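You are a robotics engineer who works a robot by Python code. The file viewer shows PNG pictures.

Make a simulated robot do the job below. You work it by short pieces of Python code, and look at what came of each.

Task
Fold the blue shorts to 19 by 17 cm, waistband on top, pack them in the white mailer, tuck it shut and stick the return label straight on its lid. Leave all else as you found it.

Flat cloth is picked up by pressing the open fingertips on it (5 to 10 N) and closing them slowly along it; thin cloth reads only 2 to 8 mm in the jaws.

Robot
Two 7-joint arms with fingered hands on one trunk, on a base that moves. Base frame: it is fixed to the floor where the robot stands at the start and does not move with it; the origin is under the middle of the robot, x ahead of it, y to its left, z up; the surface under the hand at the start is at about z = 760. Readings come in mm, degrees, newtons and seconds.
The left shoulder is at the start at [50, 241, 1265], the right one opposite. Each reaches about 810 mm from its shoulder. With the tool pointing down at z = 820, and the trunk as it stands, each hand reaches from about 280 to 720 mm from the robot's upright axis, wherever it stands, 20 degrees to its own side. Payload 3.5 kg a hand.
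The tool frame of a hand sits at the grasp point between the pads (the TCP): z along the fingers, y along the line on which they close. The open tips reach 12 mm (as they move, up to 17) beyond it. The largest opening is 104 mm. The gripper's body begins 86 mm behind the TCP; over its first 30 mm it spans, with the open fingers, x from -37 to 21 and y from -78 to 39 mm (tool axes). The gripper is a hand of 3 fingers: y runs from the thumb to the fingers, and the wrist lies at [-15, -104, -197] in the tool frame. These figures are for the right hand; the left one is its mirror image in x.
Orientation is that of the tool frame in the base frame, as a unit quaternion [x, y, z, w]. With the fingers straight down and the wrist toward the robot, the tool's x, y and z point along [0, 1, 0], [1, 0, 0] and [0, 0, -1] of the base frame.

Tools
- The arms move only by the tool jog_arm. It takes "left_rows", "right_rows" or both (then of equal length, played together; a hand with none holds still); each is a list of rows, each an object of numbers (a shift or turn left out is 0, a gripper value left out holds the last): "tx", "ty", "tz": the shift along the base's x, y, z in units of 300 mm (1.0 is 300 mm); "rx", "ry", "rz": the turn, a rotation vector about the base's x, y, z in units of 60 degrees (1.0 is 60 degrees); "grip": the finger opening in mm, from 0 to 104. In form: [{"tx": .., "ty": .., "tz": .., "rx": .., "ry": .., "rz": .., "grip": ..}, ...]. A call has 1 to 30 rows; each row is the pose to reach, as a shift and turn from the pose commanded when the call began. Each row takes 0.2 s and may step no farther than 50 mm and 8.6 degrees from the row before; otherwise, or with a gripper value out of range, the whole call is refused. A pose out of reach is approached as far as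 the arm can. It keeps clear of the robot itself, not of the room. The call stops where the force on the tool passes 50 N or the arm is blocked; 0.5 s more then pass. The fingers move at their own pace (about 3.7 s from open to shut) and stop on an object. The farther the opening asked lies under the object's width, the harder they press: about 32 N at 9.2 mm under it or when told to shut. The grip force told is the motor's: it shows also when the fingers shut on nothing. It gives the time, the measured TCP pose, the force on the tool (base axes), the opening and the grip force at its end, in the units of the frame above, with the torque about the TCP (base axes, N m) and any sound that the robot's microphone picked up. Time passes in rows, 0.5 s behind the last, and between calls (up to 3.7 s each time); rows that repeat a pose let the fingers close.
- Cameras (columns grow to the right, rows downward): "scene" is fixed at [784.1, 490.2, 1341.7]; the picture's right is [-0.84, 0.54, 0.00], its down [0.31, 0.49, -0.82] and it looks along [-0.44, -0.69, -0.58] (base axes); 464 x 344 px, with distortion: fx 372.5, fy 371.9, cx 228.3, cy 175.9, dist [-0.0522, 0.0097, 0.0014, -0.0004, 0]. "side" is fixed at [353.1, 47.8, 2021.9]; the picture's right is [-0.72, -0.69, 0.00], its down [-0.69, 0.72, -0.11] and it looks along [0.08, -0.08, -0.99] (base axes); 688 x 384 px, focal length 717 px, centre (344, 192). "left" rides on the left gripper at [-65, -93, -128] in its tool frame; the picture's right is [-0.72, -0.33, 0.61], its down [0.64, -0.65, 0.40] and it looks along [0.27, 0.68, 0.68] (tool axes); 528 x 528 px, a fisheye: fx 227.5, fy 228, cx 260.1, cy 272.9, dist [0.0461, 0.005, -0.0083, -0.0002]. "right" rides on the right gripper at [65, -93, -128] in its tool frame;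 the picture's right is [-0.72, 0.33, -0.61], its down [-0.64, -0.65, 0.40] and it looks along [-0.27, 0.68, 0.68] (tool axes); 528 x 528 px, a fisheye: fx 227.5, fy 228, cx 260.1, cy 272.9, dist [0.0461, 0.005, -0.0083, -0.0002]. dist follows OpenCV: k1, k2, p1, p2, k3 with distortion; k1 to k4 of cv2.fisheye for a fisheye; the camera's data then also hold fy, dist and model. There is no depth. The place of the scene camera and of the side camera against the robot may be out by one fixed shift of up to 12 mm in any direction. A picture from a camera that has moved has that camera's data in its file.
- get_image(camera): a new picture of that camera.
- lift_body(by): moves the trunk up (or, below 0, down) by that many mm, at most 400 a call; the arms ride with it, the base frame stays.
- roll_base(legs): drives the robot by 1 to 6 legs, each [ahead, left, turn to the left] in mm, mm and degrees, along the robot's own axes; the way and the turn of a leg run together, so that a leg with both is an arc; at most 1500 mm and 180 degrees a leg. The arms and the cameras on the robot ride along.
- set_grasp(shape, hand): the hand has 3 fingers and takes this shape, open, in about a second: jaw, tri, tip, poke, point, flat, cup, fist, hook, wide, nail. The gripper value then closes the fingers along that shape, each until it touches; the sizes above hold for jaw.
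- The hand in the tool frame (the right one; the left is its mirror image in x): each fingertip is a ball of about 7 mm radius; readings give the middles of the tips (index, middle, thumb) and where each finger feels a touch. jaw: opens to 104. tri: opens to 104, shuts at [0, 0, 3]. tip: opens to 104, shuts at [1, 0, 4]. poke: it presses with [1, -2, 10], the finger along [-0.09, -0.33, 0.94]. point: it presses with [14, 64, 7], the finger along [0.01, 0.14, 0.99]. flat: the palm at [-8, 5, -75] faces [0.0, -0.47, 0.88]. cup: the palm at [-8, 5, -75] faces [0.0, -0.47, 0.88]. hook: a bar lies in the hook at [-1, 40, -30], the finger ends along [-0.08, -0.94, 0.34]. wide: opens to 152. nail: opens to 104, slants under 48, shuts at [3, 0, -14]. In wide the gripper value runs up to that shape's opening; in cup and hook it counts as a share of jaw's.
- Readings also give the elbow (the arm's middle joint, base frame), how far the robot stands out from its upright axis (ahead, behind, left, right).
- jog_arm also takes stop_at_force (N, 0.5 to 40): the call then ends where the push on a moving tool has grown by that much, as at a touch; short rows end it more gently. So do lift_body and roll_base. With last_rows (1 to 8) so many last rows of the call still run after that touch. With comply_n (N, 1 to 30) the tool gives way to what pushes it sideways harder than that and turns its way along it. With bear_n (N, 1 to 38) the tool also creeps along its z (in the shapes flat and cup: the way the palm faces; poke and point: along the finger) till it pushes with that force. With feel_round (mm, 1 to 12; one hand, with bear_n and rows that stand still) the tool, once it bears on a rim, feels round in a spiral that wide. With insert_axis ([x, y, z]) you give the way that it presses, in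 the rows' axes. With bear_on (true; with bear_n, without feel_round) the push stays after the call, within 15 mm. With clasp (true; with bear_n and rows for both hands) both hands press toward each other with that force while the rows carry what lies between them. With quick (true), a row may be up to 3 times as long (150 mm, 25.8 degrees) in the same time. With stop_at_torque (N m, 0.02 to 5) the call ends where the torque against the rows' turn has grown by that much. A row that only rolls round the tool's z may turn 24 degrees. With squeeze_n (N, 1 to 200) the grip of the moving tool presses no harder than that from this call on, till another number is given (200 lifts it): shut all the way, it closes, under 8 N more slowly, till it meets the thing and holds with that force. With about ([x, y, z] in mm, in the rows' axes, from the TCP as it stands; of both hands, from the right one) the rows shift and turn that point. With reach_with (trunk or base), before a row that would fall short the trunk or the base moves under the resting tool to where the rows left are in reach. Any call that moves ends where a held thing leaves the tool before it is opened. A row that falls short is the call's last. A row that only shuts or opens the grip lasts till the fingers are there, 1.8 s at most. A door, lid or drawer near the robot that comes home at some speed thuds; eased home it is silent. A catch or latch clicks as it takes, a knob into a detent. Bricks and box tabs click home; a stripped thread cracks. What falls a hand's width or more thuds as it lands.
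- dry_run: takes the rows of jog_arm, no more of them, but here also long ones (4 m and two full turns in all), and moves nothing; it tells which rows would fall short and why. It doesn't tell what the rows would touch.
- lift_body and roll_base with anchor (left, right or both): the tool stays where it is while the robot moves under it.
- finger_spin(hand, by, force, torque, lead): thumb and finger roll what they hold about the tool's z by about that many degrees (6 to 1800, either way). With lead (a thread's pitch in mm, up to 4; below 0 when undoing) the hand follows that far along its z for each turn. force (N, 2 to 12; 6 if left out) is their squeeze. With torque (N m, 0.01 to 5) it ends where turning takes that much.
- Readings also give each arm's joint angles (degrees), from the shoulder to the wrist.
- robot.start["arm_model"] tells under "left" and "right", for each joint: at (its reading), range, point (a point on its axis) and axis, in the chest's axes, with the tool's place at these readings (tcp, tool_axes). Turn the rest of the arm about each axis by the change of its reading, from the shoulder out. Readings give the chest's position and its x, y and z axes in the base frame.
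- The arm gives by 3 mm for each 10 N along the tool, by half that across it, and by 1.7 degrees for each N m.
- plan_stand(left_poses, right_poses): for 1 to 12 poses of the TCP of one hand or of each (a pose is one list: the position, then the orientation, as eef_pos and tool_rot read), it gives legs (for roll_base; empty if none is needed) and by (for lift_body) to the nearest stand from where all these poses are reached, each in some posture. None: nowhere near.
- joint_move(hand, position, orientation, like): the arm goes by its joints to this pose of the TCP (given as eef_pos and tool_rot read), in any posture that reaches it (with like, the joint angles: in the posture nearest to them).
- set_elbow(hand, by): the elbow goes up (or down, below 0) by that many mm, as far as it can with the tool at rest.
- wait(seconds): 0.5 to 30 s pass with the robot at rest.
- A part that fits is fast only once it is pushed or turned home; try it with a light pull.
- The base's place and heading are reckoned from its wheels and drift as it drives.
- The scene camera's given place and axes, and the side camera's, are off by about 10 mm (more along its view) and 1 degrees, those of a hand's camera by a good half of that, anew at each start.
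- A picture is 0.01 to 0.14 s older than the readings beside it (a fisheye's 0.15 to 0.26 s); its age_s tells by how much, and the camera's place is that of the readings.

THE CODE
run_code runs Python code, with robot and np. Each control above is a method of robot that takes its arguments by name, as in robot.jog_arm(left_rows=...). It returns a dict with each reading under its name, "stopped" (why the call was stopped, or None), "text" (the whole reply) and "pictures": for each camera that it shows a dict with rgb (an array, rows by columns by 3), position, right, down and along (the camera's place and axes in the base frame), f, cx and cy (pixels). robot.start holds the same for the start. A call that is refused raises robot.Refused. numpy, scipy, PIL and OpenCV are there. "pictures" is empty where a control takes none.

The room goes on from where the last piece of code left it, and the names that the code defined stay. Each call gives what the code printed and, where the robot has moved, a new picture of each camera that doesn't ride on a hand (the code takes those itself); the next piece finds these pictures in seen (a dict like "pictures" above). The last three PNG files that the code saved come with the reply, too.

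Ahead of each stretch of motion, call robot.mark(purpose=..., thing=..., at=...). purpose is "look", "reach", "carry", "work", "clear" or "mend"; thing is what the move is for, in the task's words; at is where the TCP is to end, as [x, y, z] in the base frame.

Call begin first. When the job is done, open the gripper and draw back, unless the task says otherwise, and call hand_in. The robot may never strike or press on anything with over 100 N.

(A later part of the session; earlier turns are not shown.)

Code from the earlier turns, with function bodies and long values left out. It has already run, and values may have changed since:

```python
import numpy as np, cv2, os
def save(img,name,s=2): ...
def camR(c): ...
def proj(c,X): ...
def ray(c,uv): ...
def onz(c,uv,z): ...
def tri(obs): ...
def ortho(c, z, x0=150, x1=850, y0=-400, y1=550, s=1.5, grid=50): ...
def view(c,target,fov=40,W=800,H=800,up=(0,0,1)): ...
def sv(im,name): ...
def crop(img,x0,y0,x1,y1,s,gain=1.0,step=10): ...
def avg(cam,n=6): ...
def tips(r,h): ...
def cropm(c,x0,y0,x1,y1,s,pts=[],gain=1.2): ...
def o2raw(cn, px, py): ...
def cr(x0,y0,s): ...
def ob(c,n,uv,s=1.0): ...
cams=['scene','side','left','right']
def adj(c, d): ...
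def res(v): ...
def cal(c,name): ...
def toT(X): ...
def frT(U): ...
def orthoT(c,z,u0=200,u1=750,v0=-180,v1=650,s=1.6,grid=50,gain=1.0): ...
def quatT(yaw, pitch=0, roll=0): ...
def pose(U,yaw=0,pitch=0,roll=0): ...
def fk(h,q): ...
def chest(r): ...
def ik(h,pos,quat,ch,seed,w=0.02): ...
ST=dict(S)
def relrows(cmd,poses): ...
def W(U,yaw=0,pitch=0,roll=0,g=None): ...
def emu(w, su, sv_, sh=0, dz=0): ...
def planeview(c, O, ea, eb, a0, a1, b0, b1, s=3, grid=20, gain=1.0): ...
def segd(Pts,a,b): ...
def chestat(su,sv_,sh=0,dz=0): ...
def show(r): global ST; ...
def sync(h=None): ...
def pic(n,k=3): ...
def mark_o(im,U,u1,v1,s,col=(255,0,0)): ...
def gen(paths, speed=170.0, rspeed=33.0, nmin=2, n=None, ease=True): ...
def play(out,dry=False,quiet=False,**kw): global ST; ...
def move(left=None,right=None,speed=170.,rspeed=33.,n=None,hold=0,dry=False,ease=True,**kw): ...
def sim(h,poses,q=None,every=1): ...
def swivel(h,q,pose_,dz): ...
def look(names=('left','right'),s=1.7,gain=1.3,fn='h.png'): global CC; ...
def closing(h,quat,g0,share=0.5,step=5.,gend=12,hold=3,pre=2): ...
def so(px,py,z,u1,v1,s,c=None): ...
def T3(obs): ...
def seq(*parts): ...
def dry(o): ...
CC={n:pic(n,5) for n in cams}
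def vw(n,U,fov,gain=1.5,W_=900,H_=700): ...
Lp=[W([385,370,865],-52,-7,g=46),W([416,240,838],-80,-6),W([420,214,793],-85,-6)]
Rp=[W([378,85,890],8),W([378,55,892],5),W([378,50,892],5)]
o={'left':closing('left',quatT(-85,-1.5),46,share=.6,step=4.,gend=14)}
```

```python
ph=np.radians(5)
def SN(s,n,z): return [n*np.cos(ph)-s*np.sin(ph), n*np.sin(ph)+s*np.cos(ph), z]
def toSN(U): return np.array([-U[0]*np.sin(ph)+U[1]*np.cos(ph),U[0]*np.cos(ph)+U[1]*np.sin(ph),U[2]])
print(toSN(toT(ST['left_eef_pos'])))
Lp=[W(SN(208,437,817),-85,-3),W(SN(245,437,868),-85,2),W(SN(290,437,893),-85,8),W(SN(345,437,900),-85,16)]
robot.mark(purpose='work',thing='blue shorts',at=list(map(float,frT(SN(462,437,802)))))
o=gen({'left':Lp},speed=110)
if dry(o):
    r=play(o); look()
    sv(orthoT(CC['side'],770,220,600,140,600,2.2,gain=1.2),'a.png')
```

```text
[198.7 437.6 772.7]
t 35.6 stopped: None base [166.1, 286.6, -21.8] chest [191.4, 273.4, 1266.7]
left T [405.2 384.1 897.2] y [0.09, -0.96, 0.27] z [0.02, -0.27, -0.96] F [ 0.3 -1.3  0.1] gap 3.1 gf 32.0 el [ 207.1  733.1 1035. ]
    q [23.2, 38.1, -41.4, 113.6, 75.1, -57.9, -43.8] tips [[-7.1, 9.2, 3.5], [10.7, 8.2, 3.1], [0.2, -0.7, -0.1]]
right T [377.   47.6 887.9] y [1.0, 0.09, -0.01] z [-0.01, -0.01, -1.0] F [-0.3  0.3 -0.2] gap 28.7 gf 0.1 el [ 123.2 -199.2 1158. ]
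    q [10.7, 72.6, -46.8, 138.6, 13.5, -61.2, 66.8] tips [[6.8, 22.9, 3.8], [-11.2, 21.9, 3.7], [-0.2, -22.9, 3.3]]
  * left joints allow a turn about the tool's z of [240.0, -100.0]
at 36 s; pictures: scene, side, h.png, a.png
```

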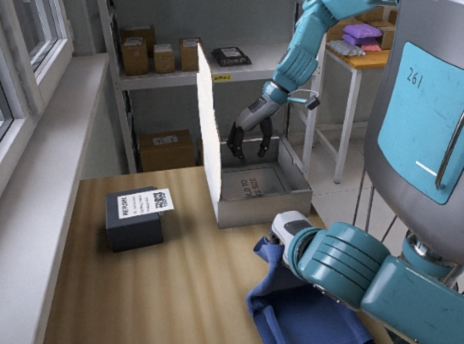

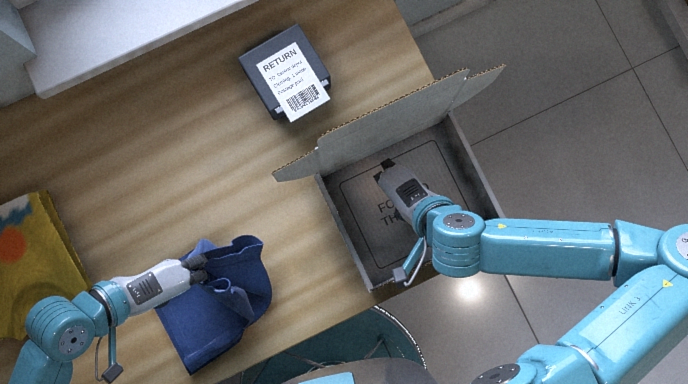

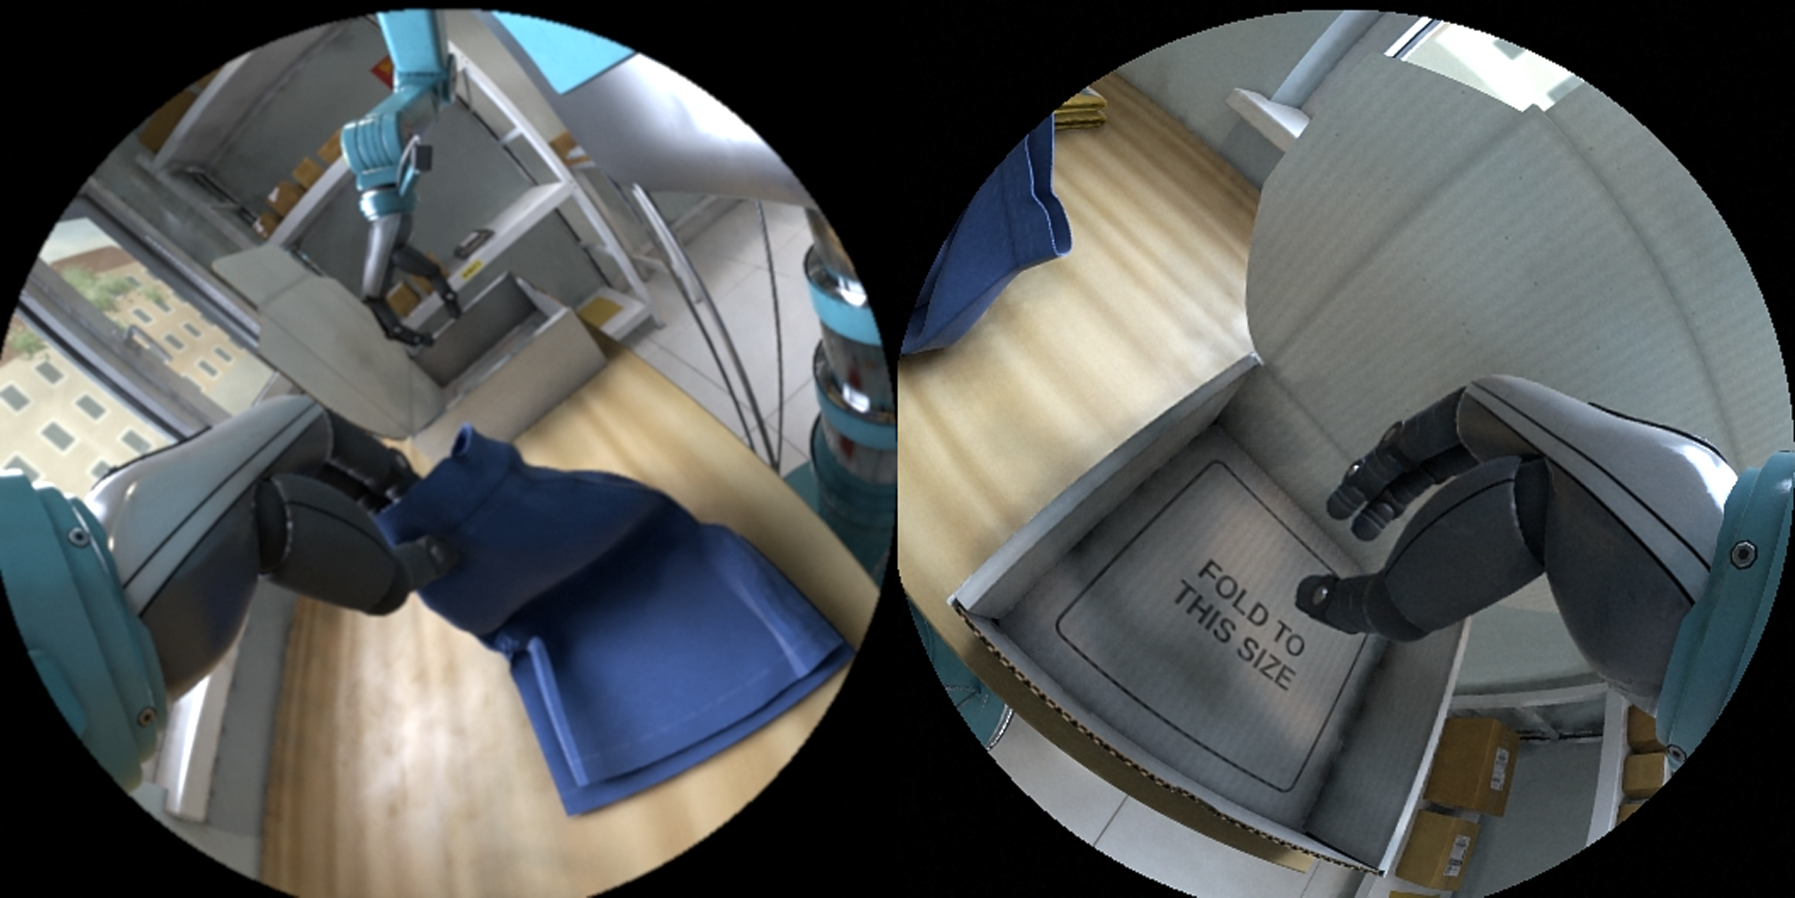

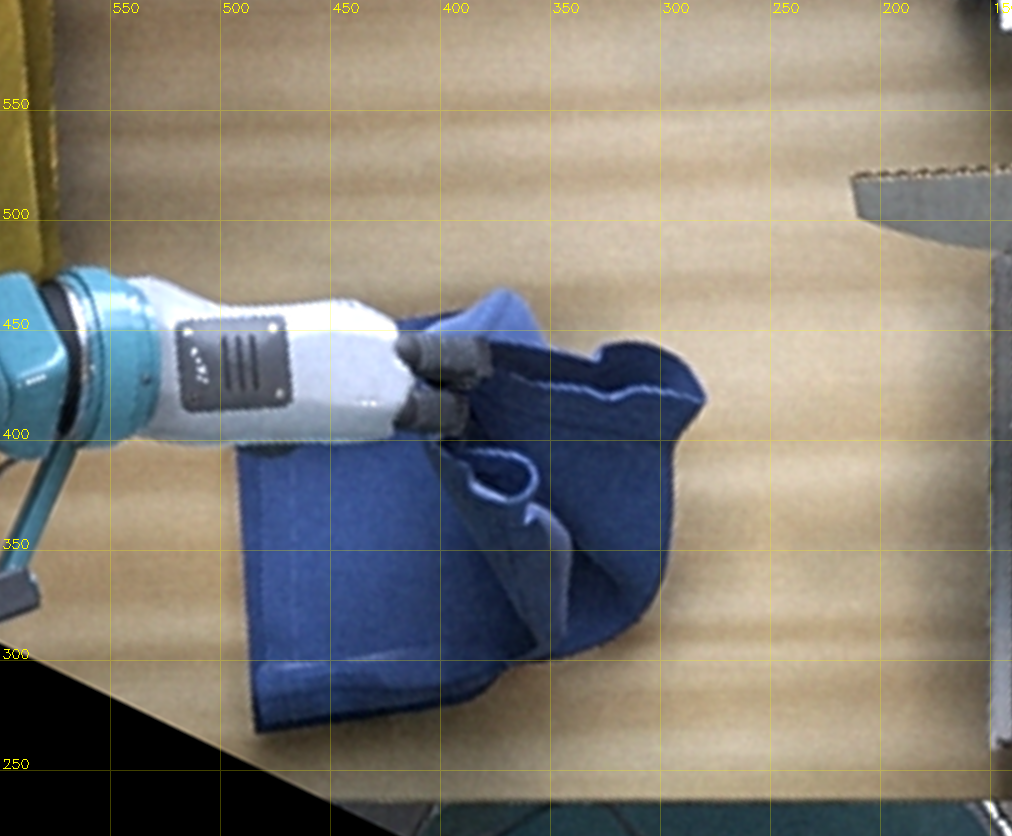

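```python
CC={n:pic(n,5) for n in cams}
v1=vw('right',[410,320,830],50,2.0); v2=vw('left',[380,360,830],90,2.2)
sv(np.hstack([v1['rgb'],v2['rgb']]),'a.png')
sv(crop(CC['scene']['rgb'],220,195,400,344,6,1.7),'b.png')
sv(crop(CC['side']['rgb'],140,220,290,384,7,1.8),'c.png')
```

```text
at 36 s; pictures: a.png, b.png, c.png
```

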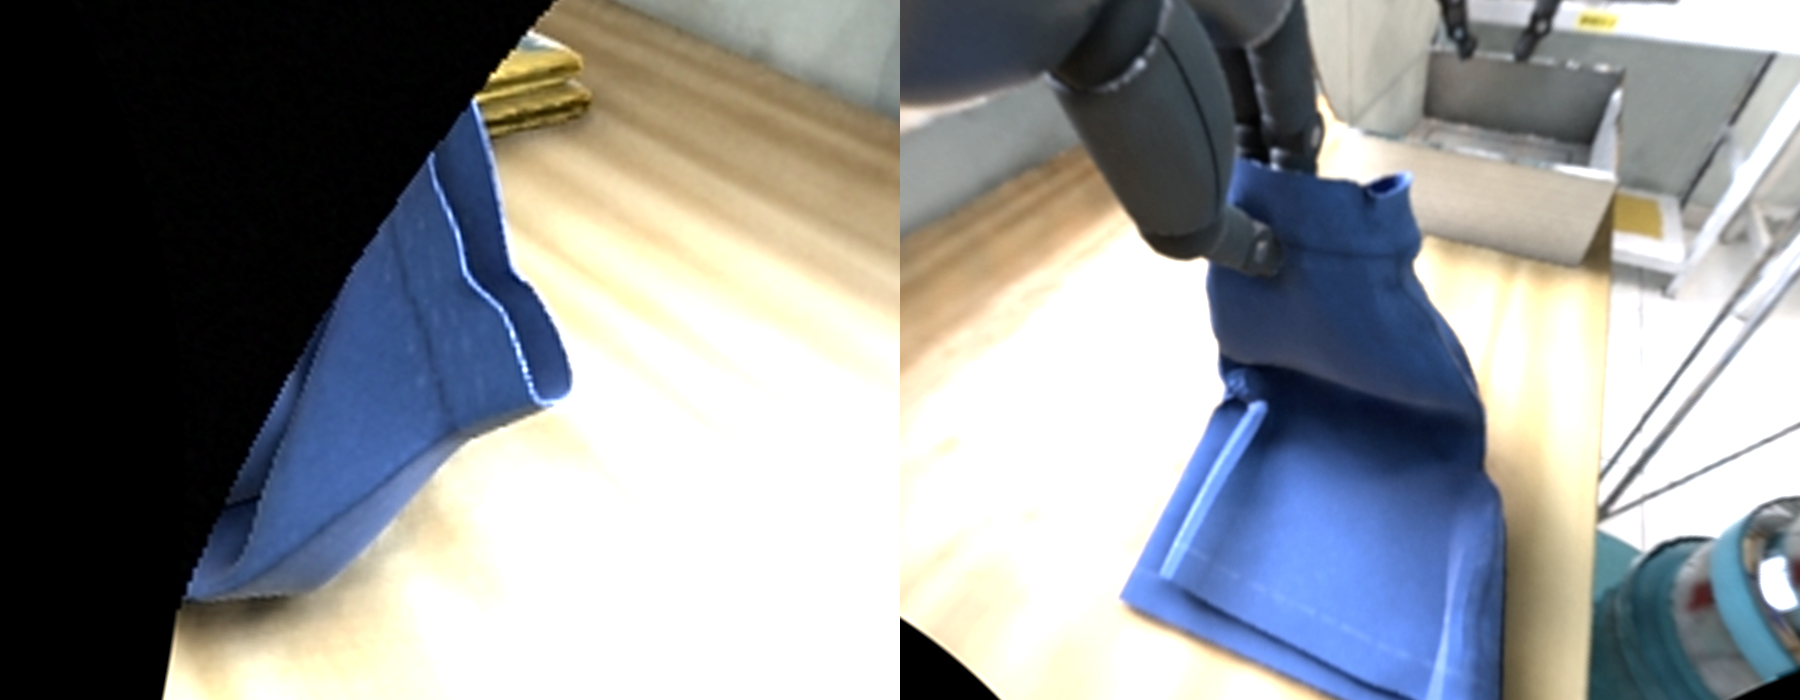

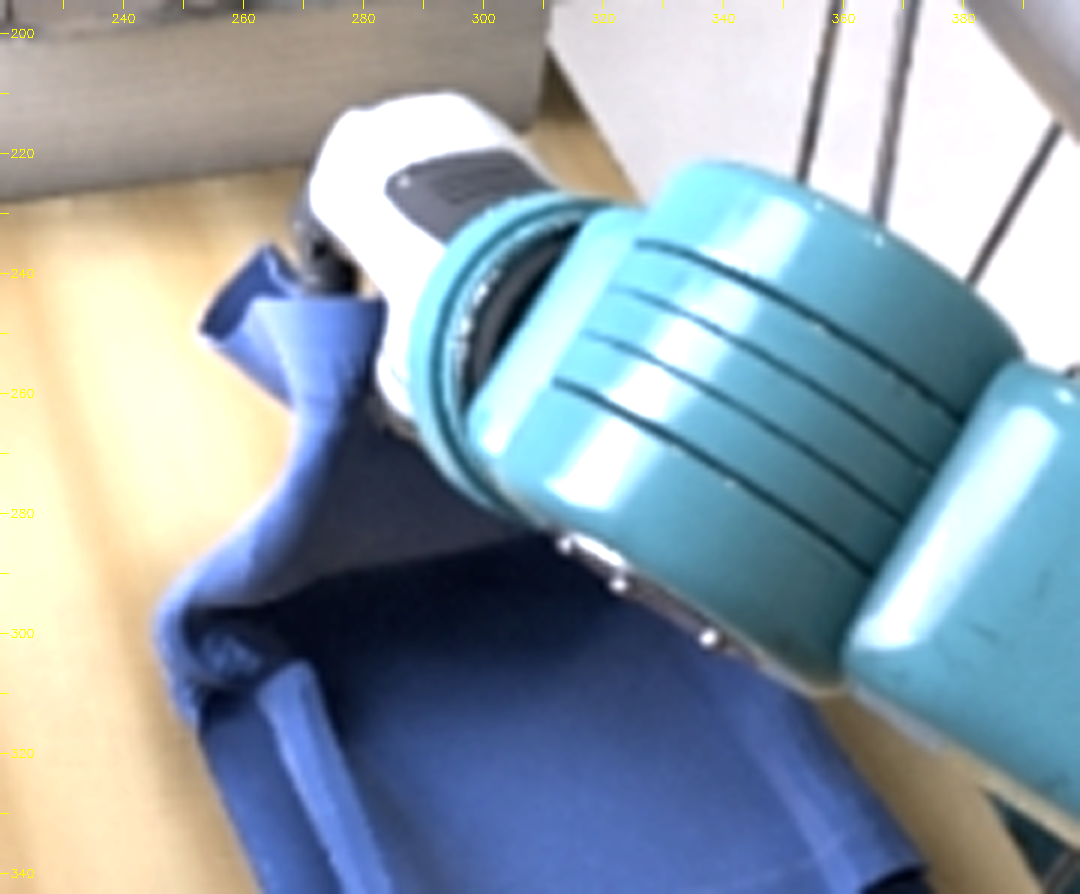

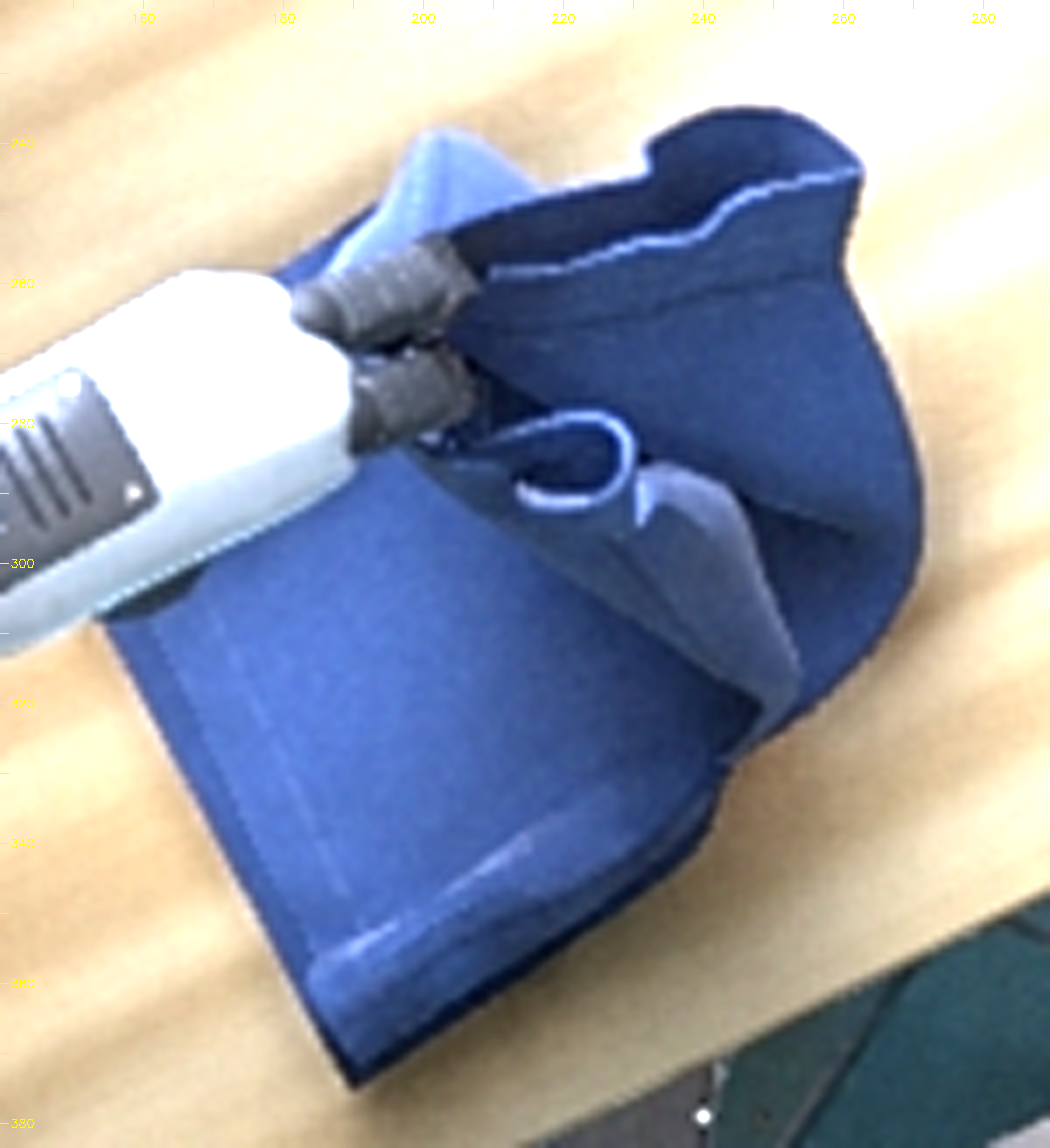

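```python
sync()
Lp=[W(SN(392,436,880),-85,24),W(SN(435,435,843),-85,32),W(SN(462,434,803),-85,38)]
o=gen({'left':Lp},speed=90)
if dry(o):
    r=play(o); look()
    sv(orthoT(CC['side'],770,220,560,240,640,2.6,gain=1.4),'a.png')
```

```text
t 38.0 stopped: None base [166.1, 286.7, -21.8] chest [191.4, 273.6, 1266.7]
left T [391.4 497.9 802.7] y [0.07, -0.78, 0.62] z [0.05, -0.62, -0.78] F [ 1.  -1.3  0.8] gap 3.0 gf 32.1 el [ 141.8  736.  1018. ]
    q [6.6, 37.0, -23.0, 77.5, 119.5, -69.6, -108.3] tips [[-7.1, 9.2, 3.5], [10.7, 8.2, 3.1], [0.2, -0.7, -0.1]]
right T [377.   47.9 888. ] y [1.0, 0.09, -0.01] z [-0.01, -0.01, -1.0] F [-0.5  0.2 -0.3] gap 28.7 gf 0.1 el [ 123.2 -199.2 1158. ]
    q [10.7, 72.6, -46.8, 138.6, 13.5, -61.2, 66.8] tips [[6.8, 22.9, 3.8], [-11.2, 21.9, 3.7], [-0.2, -22.9, 3.3]]
  * left joints allow a turn about the tool's z of [110.0, -60.0]
at 38 s; pictures: scene, side, h.png, a.png
```

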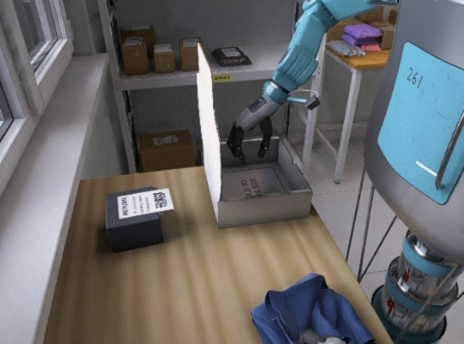

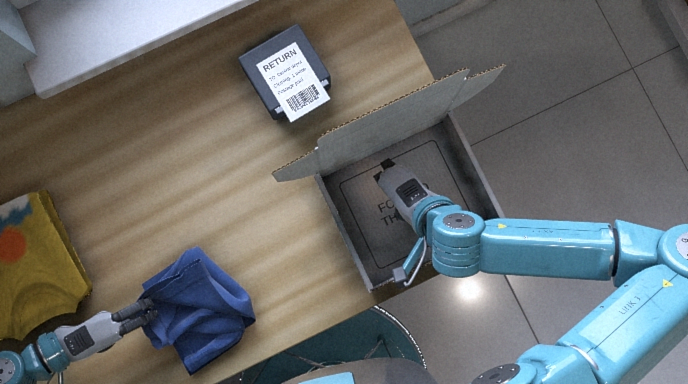

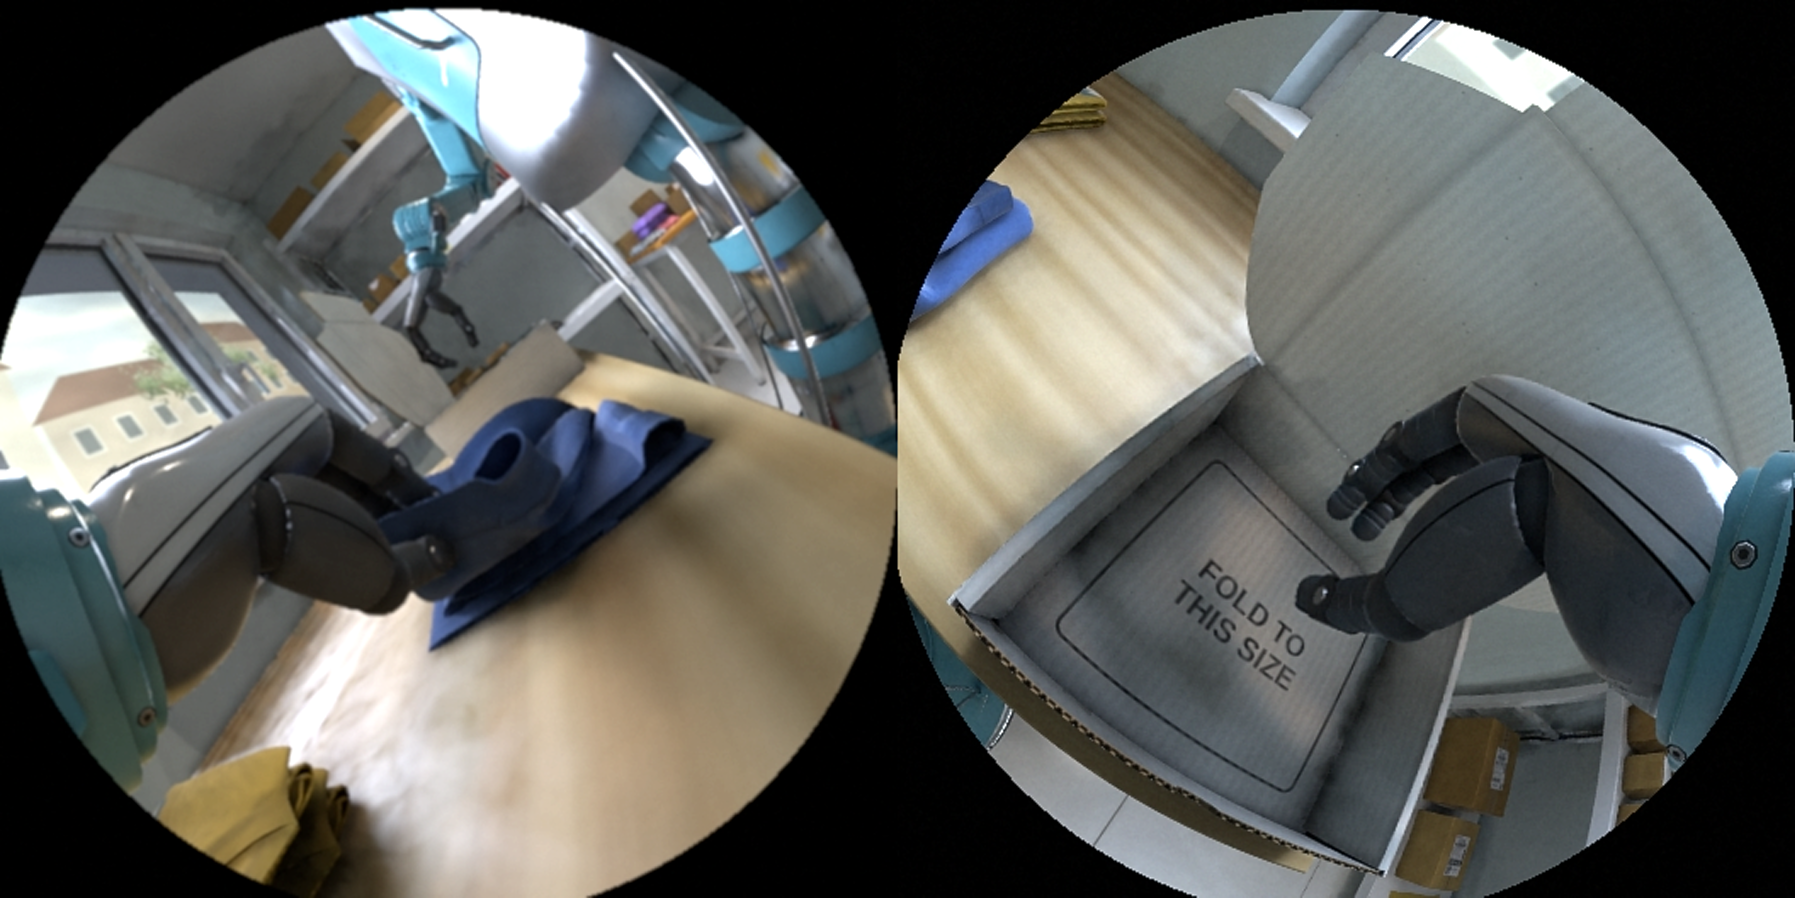

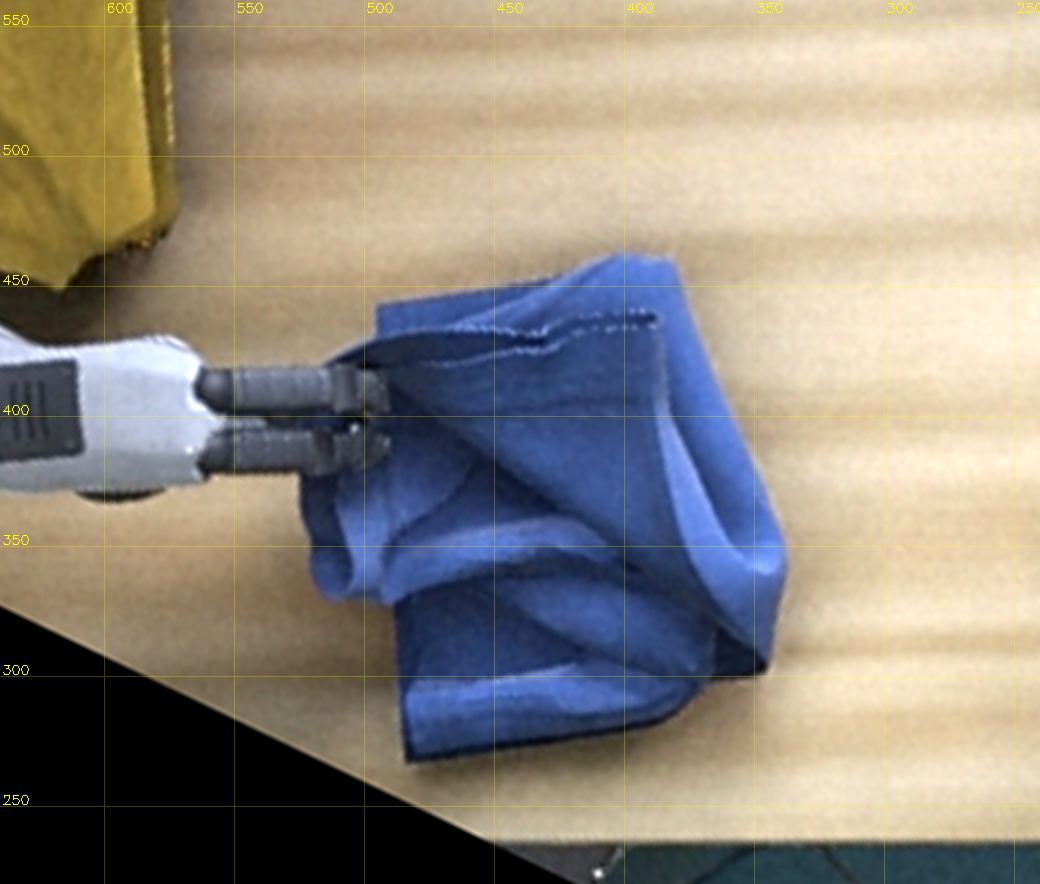

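```python
CC={n:pic(n,6) for n in cams}
v1=vw('right',[400,370,790],35,1.8); v2=vw('left',[360,450,790],65,2.4)
sv(np.hstack([v1['rgb'],v2['rgb']]),'a.png')
sv(crop(CC['scene']['rgb'],240,255,390,344,8,1.7),'b.png')
sv(crop(CC['side']['rgb'],120,235,270,384,7,1.8),'c.png')
```

```text
at 38 s; pictures: a.png, b.png, c.png
```

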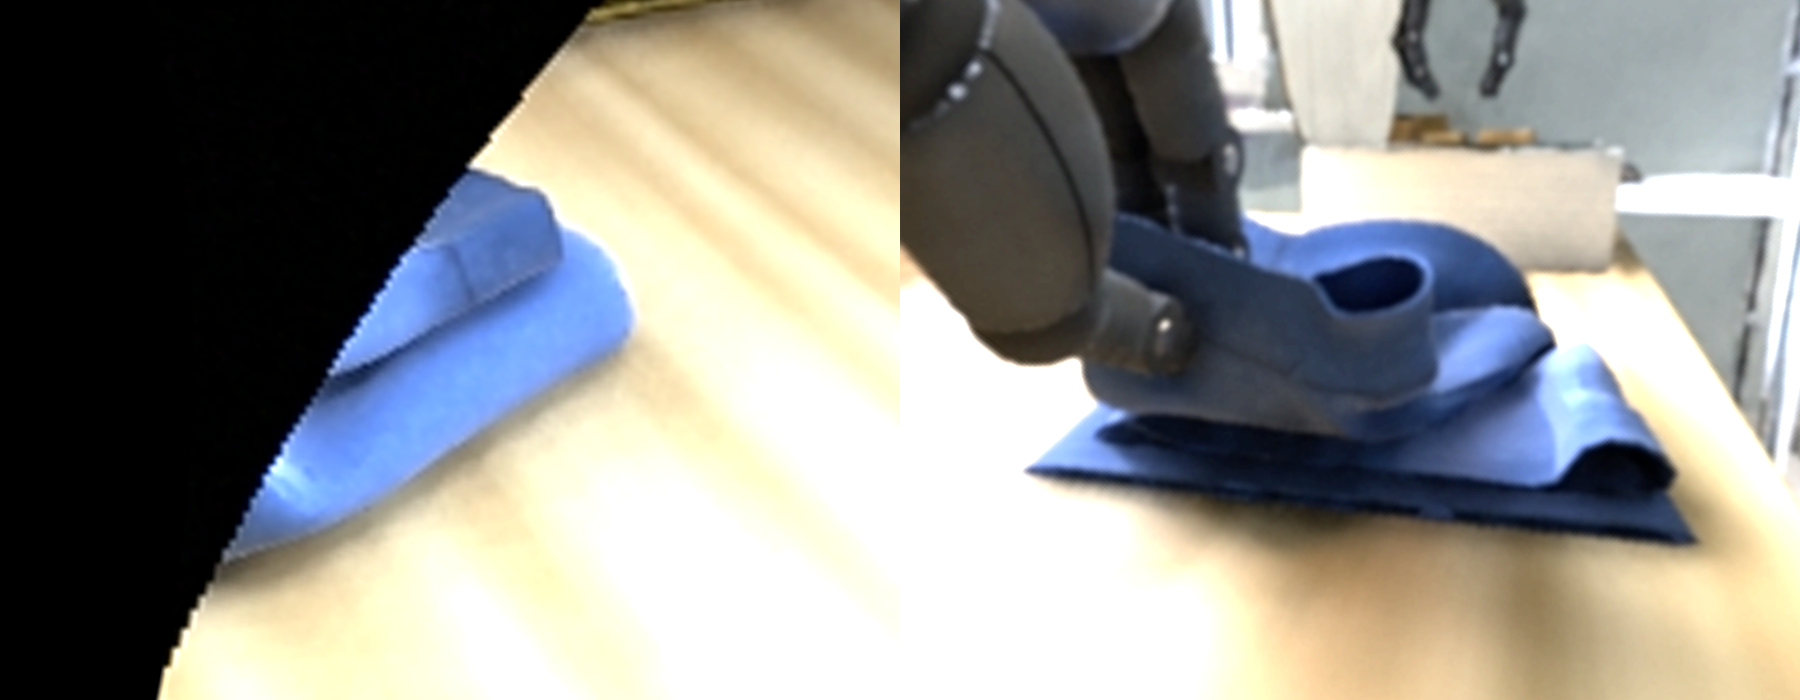

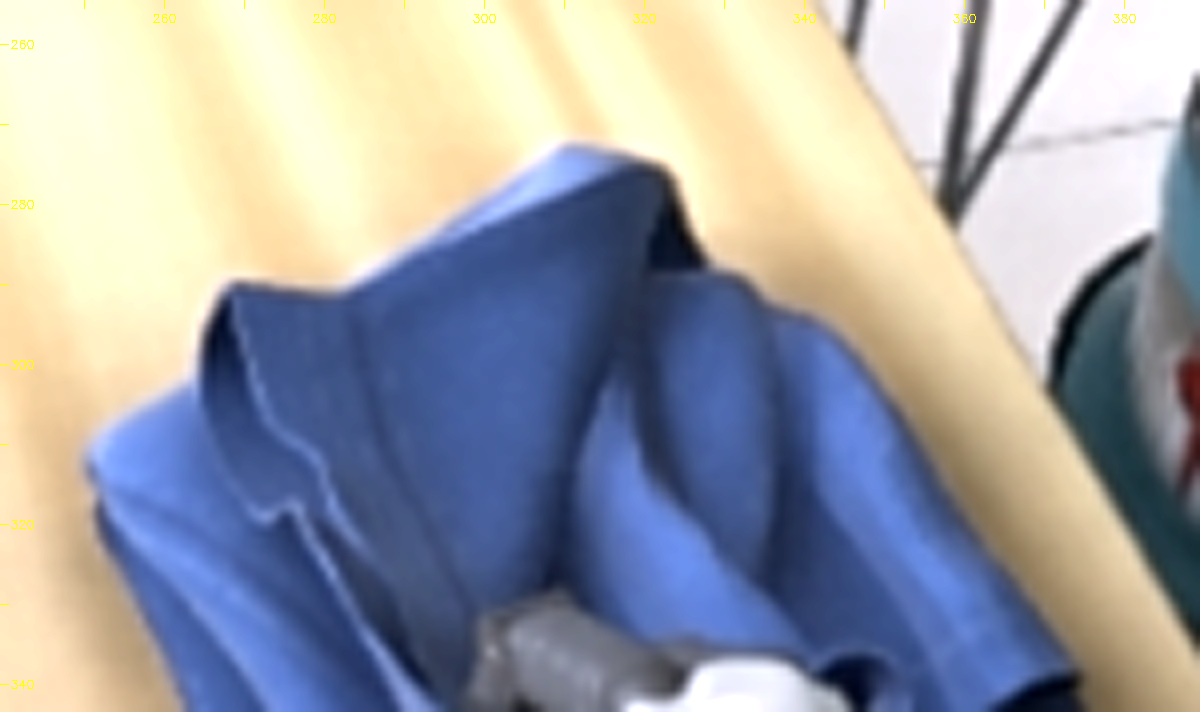

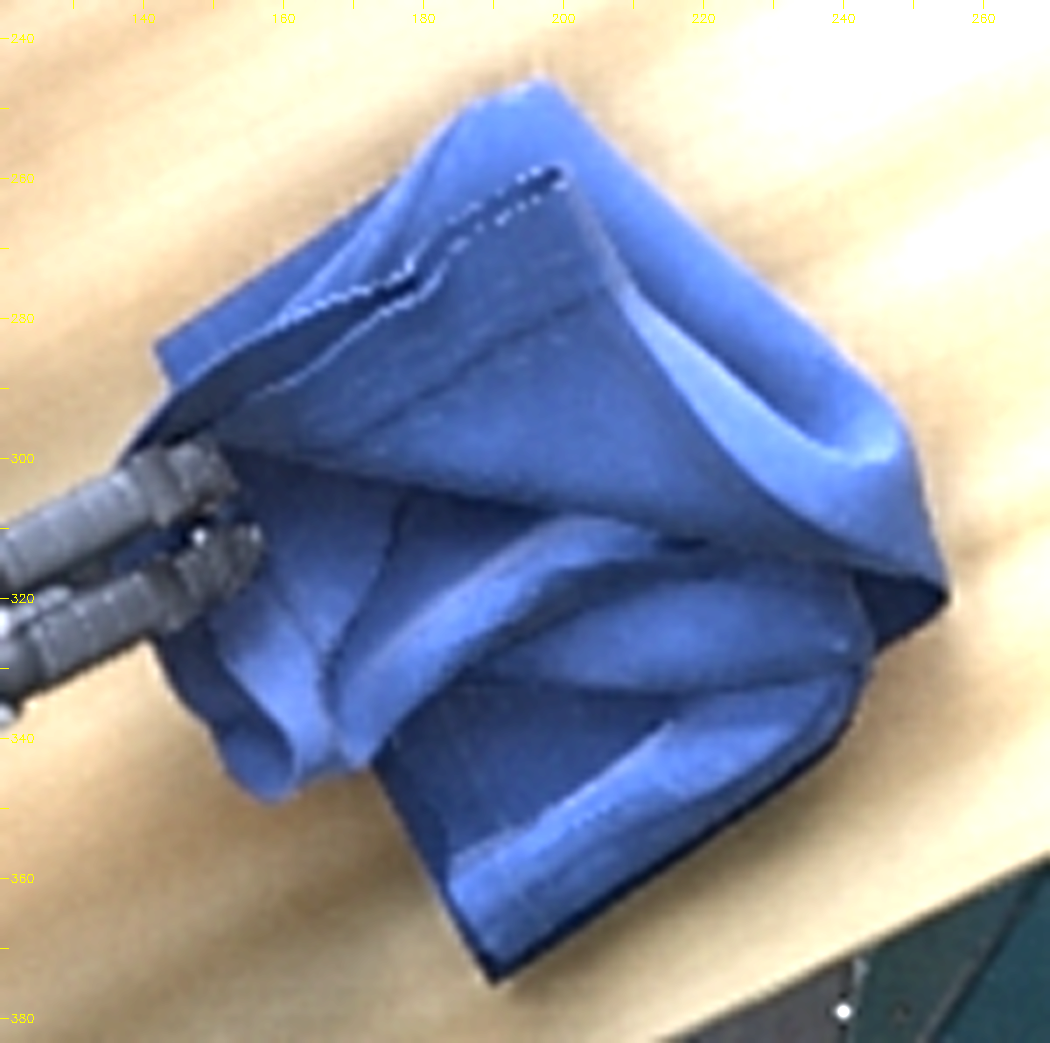

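```python
sync()
Lp=[W(SN(432,437,848),-85,32),W(SN(385,440,892),-85,24),W(SN(335,441,912),-85,16),W(SN(280,440,900),-85,8),W(SN(232,438,868),-85,3),W(SN(208,437,830),-85,0)]
robot.mark(purpose='mend',thing='blue shorts',at=list(map(float,frT(SN(199,437,785)))))
o=gen({'left':Lp},speed=100)
if dry(o):
    r=play(o); look()
    sv(orthoT(CC['side'],770,220,560,140,540,2.6,gain=1.4),'a.png')
```

```text
t 42.0 stopped: None base [166.1, 286.7, -21.8] chest [191.5, 273.7, 1266.4]
left T [417.3 245.2 829.7] y [0.09, -1.0, -0.0] z [0.0, 0.0, -1.0] F [0.  0.2 0.2] gap 0.1 gf 32.5 el [ 276.3  588.3 1016. ]
    q [36.7, 9.9, -61.4, 90.1, 47.7, -63.5, -25.9] tips [[-7.3, 8.6, 5.0], [10.5, 7.5, 4.5], [0.2, -0.7, -0.1]]
right T [377.   47.9 888. ] y [1.0, 0.09, -0.01] z [-0.01, -0.01, -1.0] F [ 0.1  0.5 -0.3] gap 28.7 gf 0.0 el [ 123.2 -199.2 1157. ]
    q [10.7, 72.6, -46.8, 138.7, 13.5, -61.2, 66.8] tips [[6.8, 22.9, 3.8], [-11.2, 21.9, 3.7], [-0.2, -22.9, 3.3]]
  * left joints allow a turn about the tool's z of [90.0, -70.0]
at 42 s; pictures: scene, side, h.png, a.png
```

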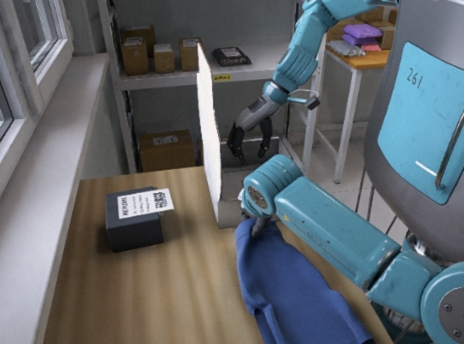

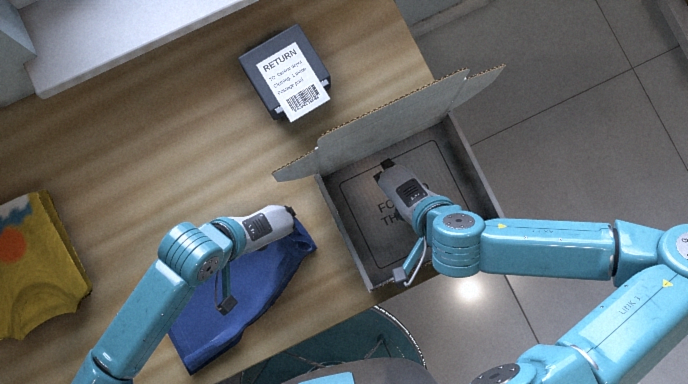

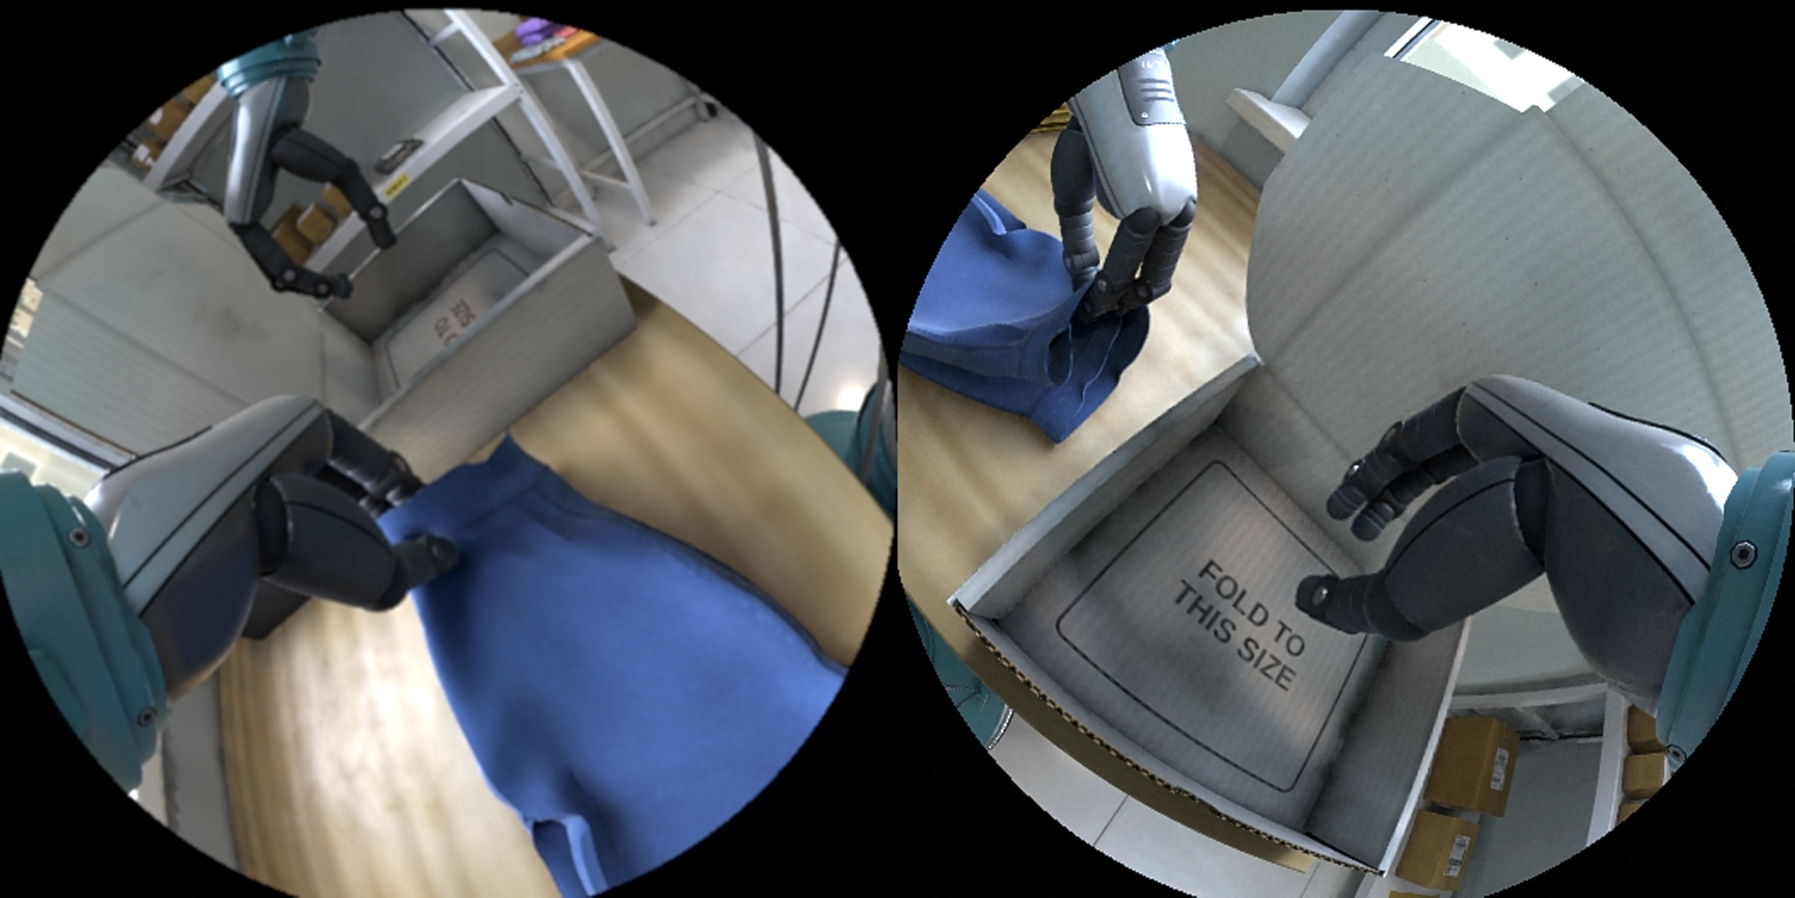

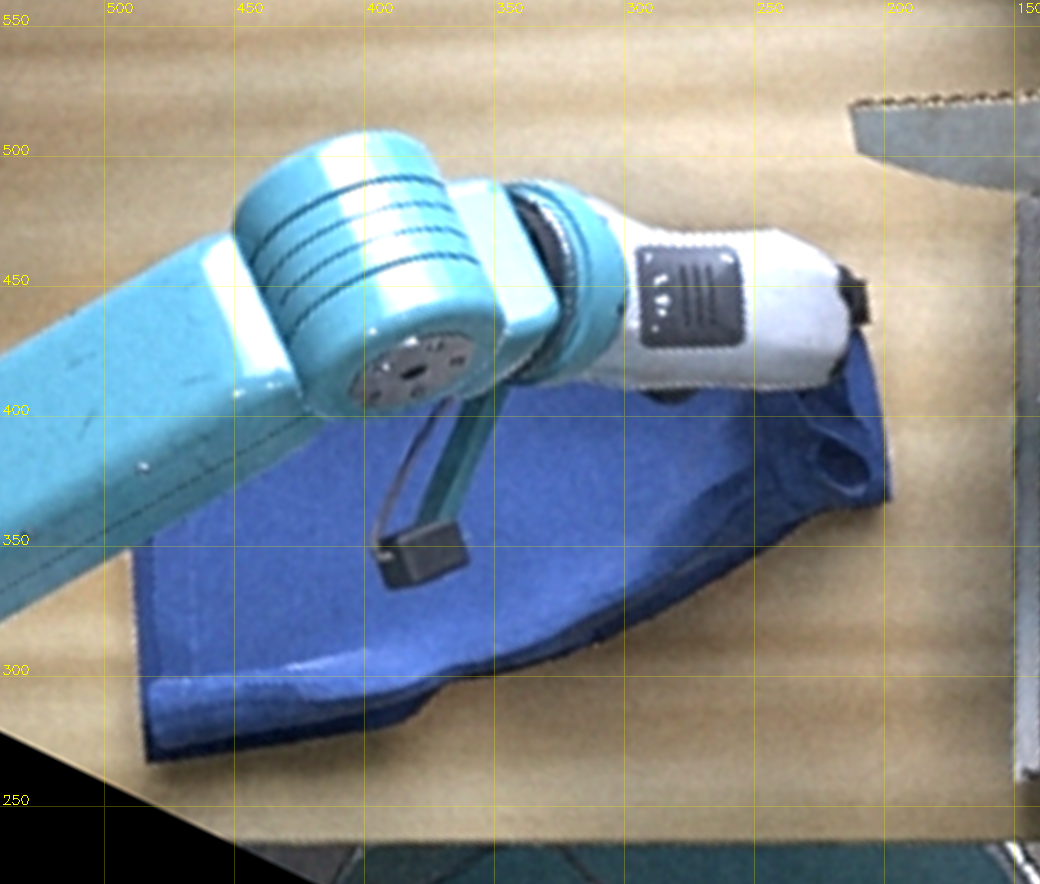

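```python
sync()
o=gen({'left':[W([419,237,793],-85,-2)]},n=3)
o['left']+=[W([419.5,237-i*1.4,793],-85,-2-i*.2,g=min(62,12+i*6.5)) for i in range(1,10)]
r=play(o); print(toT(r['left_moment'])*1000); look()
sv(vw('right',[420,215,775],35,1.8)['rgb'],'a.png')
```

```text
t 46.5 stopped: None base [166.1, 286.7, -21.8] chest [191.4, 273.6, 1266.4]
left T [419.8 223.8 792.6] y [0.08, -0.99, -0.07] z [-0.0, 0.07, -1.0] F [0.  0.8 0.3] gap 61.2 gf 0.1 el [ 279.1  552.9 1017. ]
    q [37.6, 3.2, -64.1, 78.0, 45.4, -60.8, -28.1] tips [[-5.9, 38.1, 3.6], [11.7, 38.7, 4.3], [0.0, -38.5, 3.3]]
right T [376.9  47.8 887.9] y [1.0, 0.09, -0.01] z [-0.01, -0.01, -1.0] F [ 0.2  0.2 -0.5] gap 28.7 gf 0.0 el [ 123.2 -199.2 1157. ]
    q [10.7, 72.6, -46.8, 138.7, 13.5, -61.2, 66.8] tips [[6.8, 22.9, 3.8], [-11.2, 21.9, 3.7], [-0.2, -22.9, 3.3]]
  * left joints allow a turn about the tool's z of [60.0, -60.0]
[-104.1   -7.6    0. ]
at 47 s; pictures: scene, side, h.png, a.png
```

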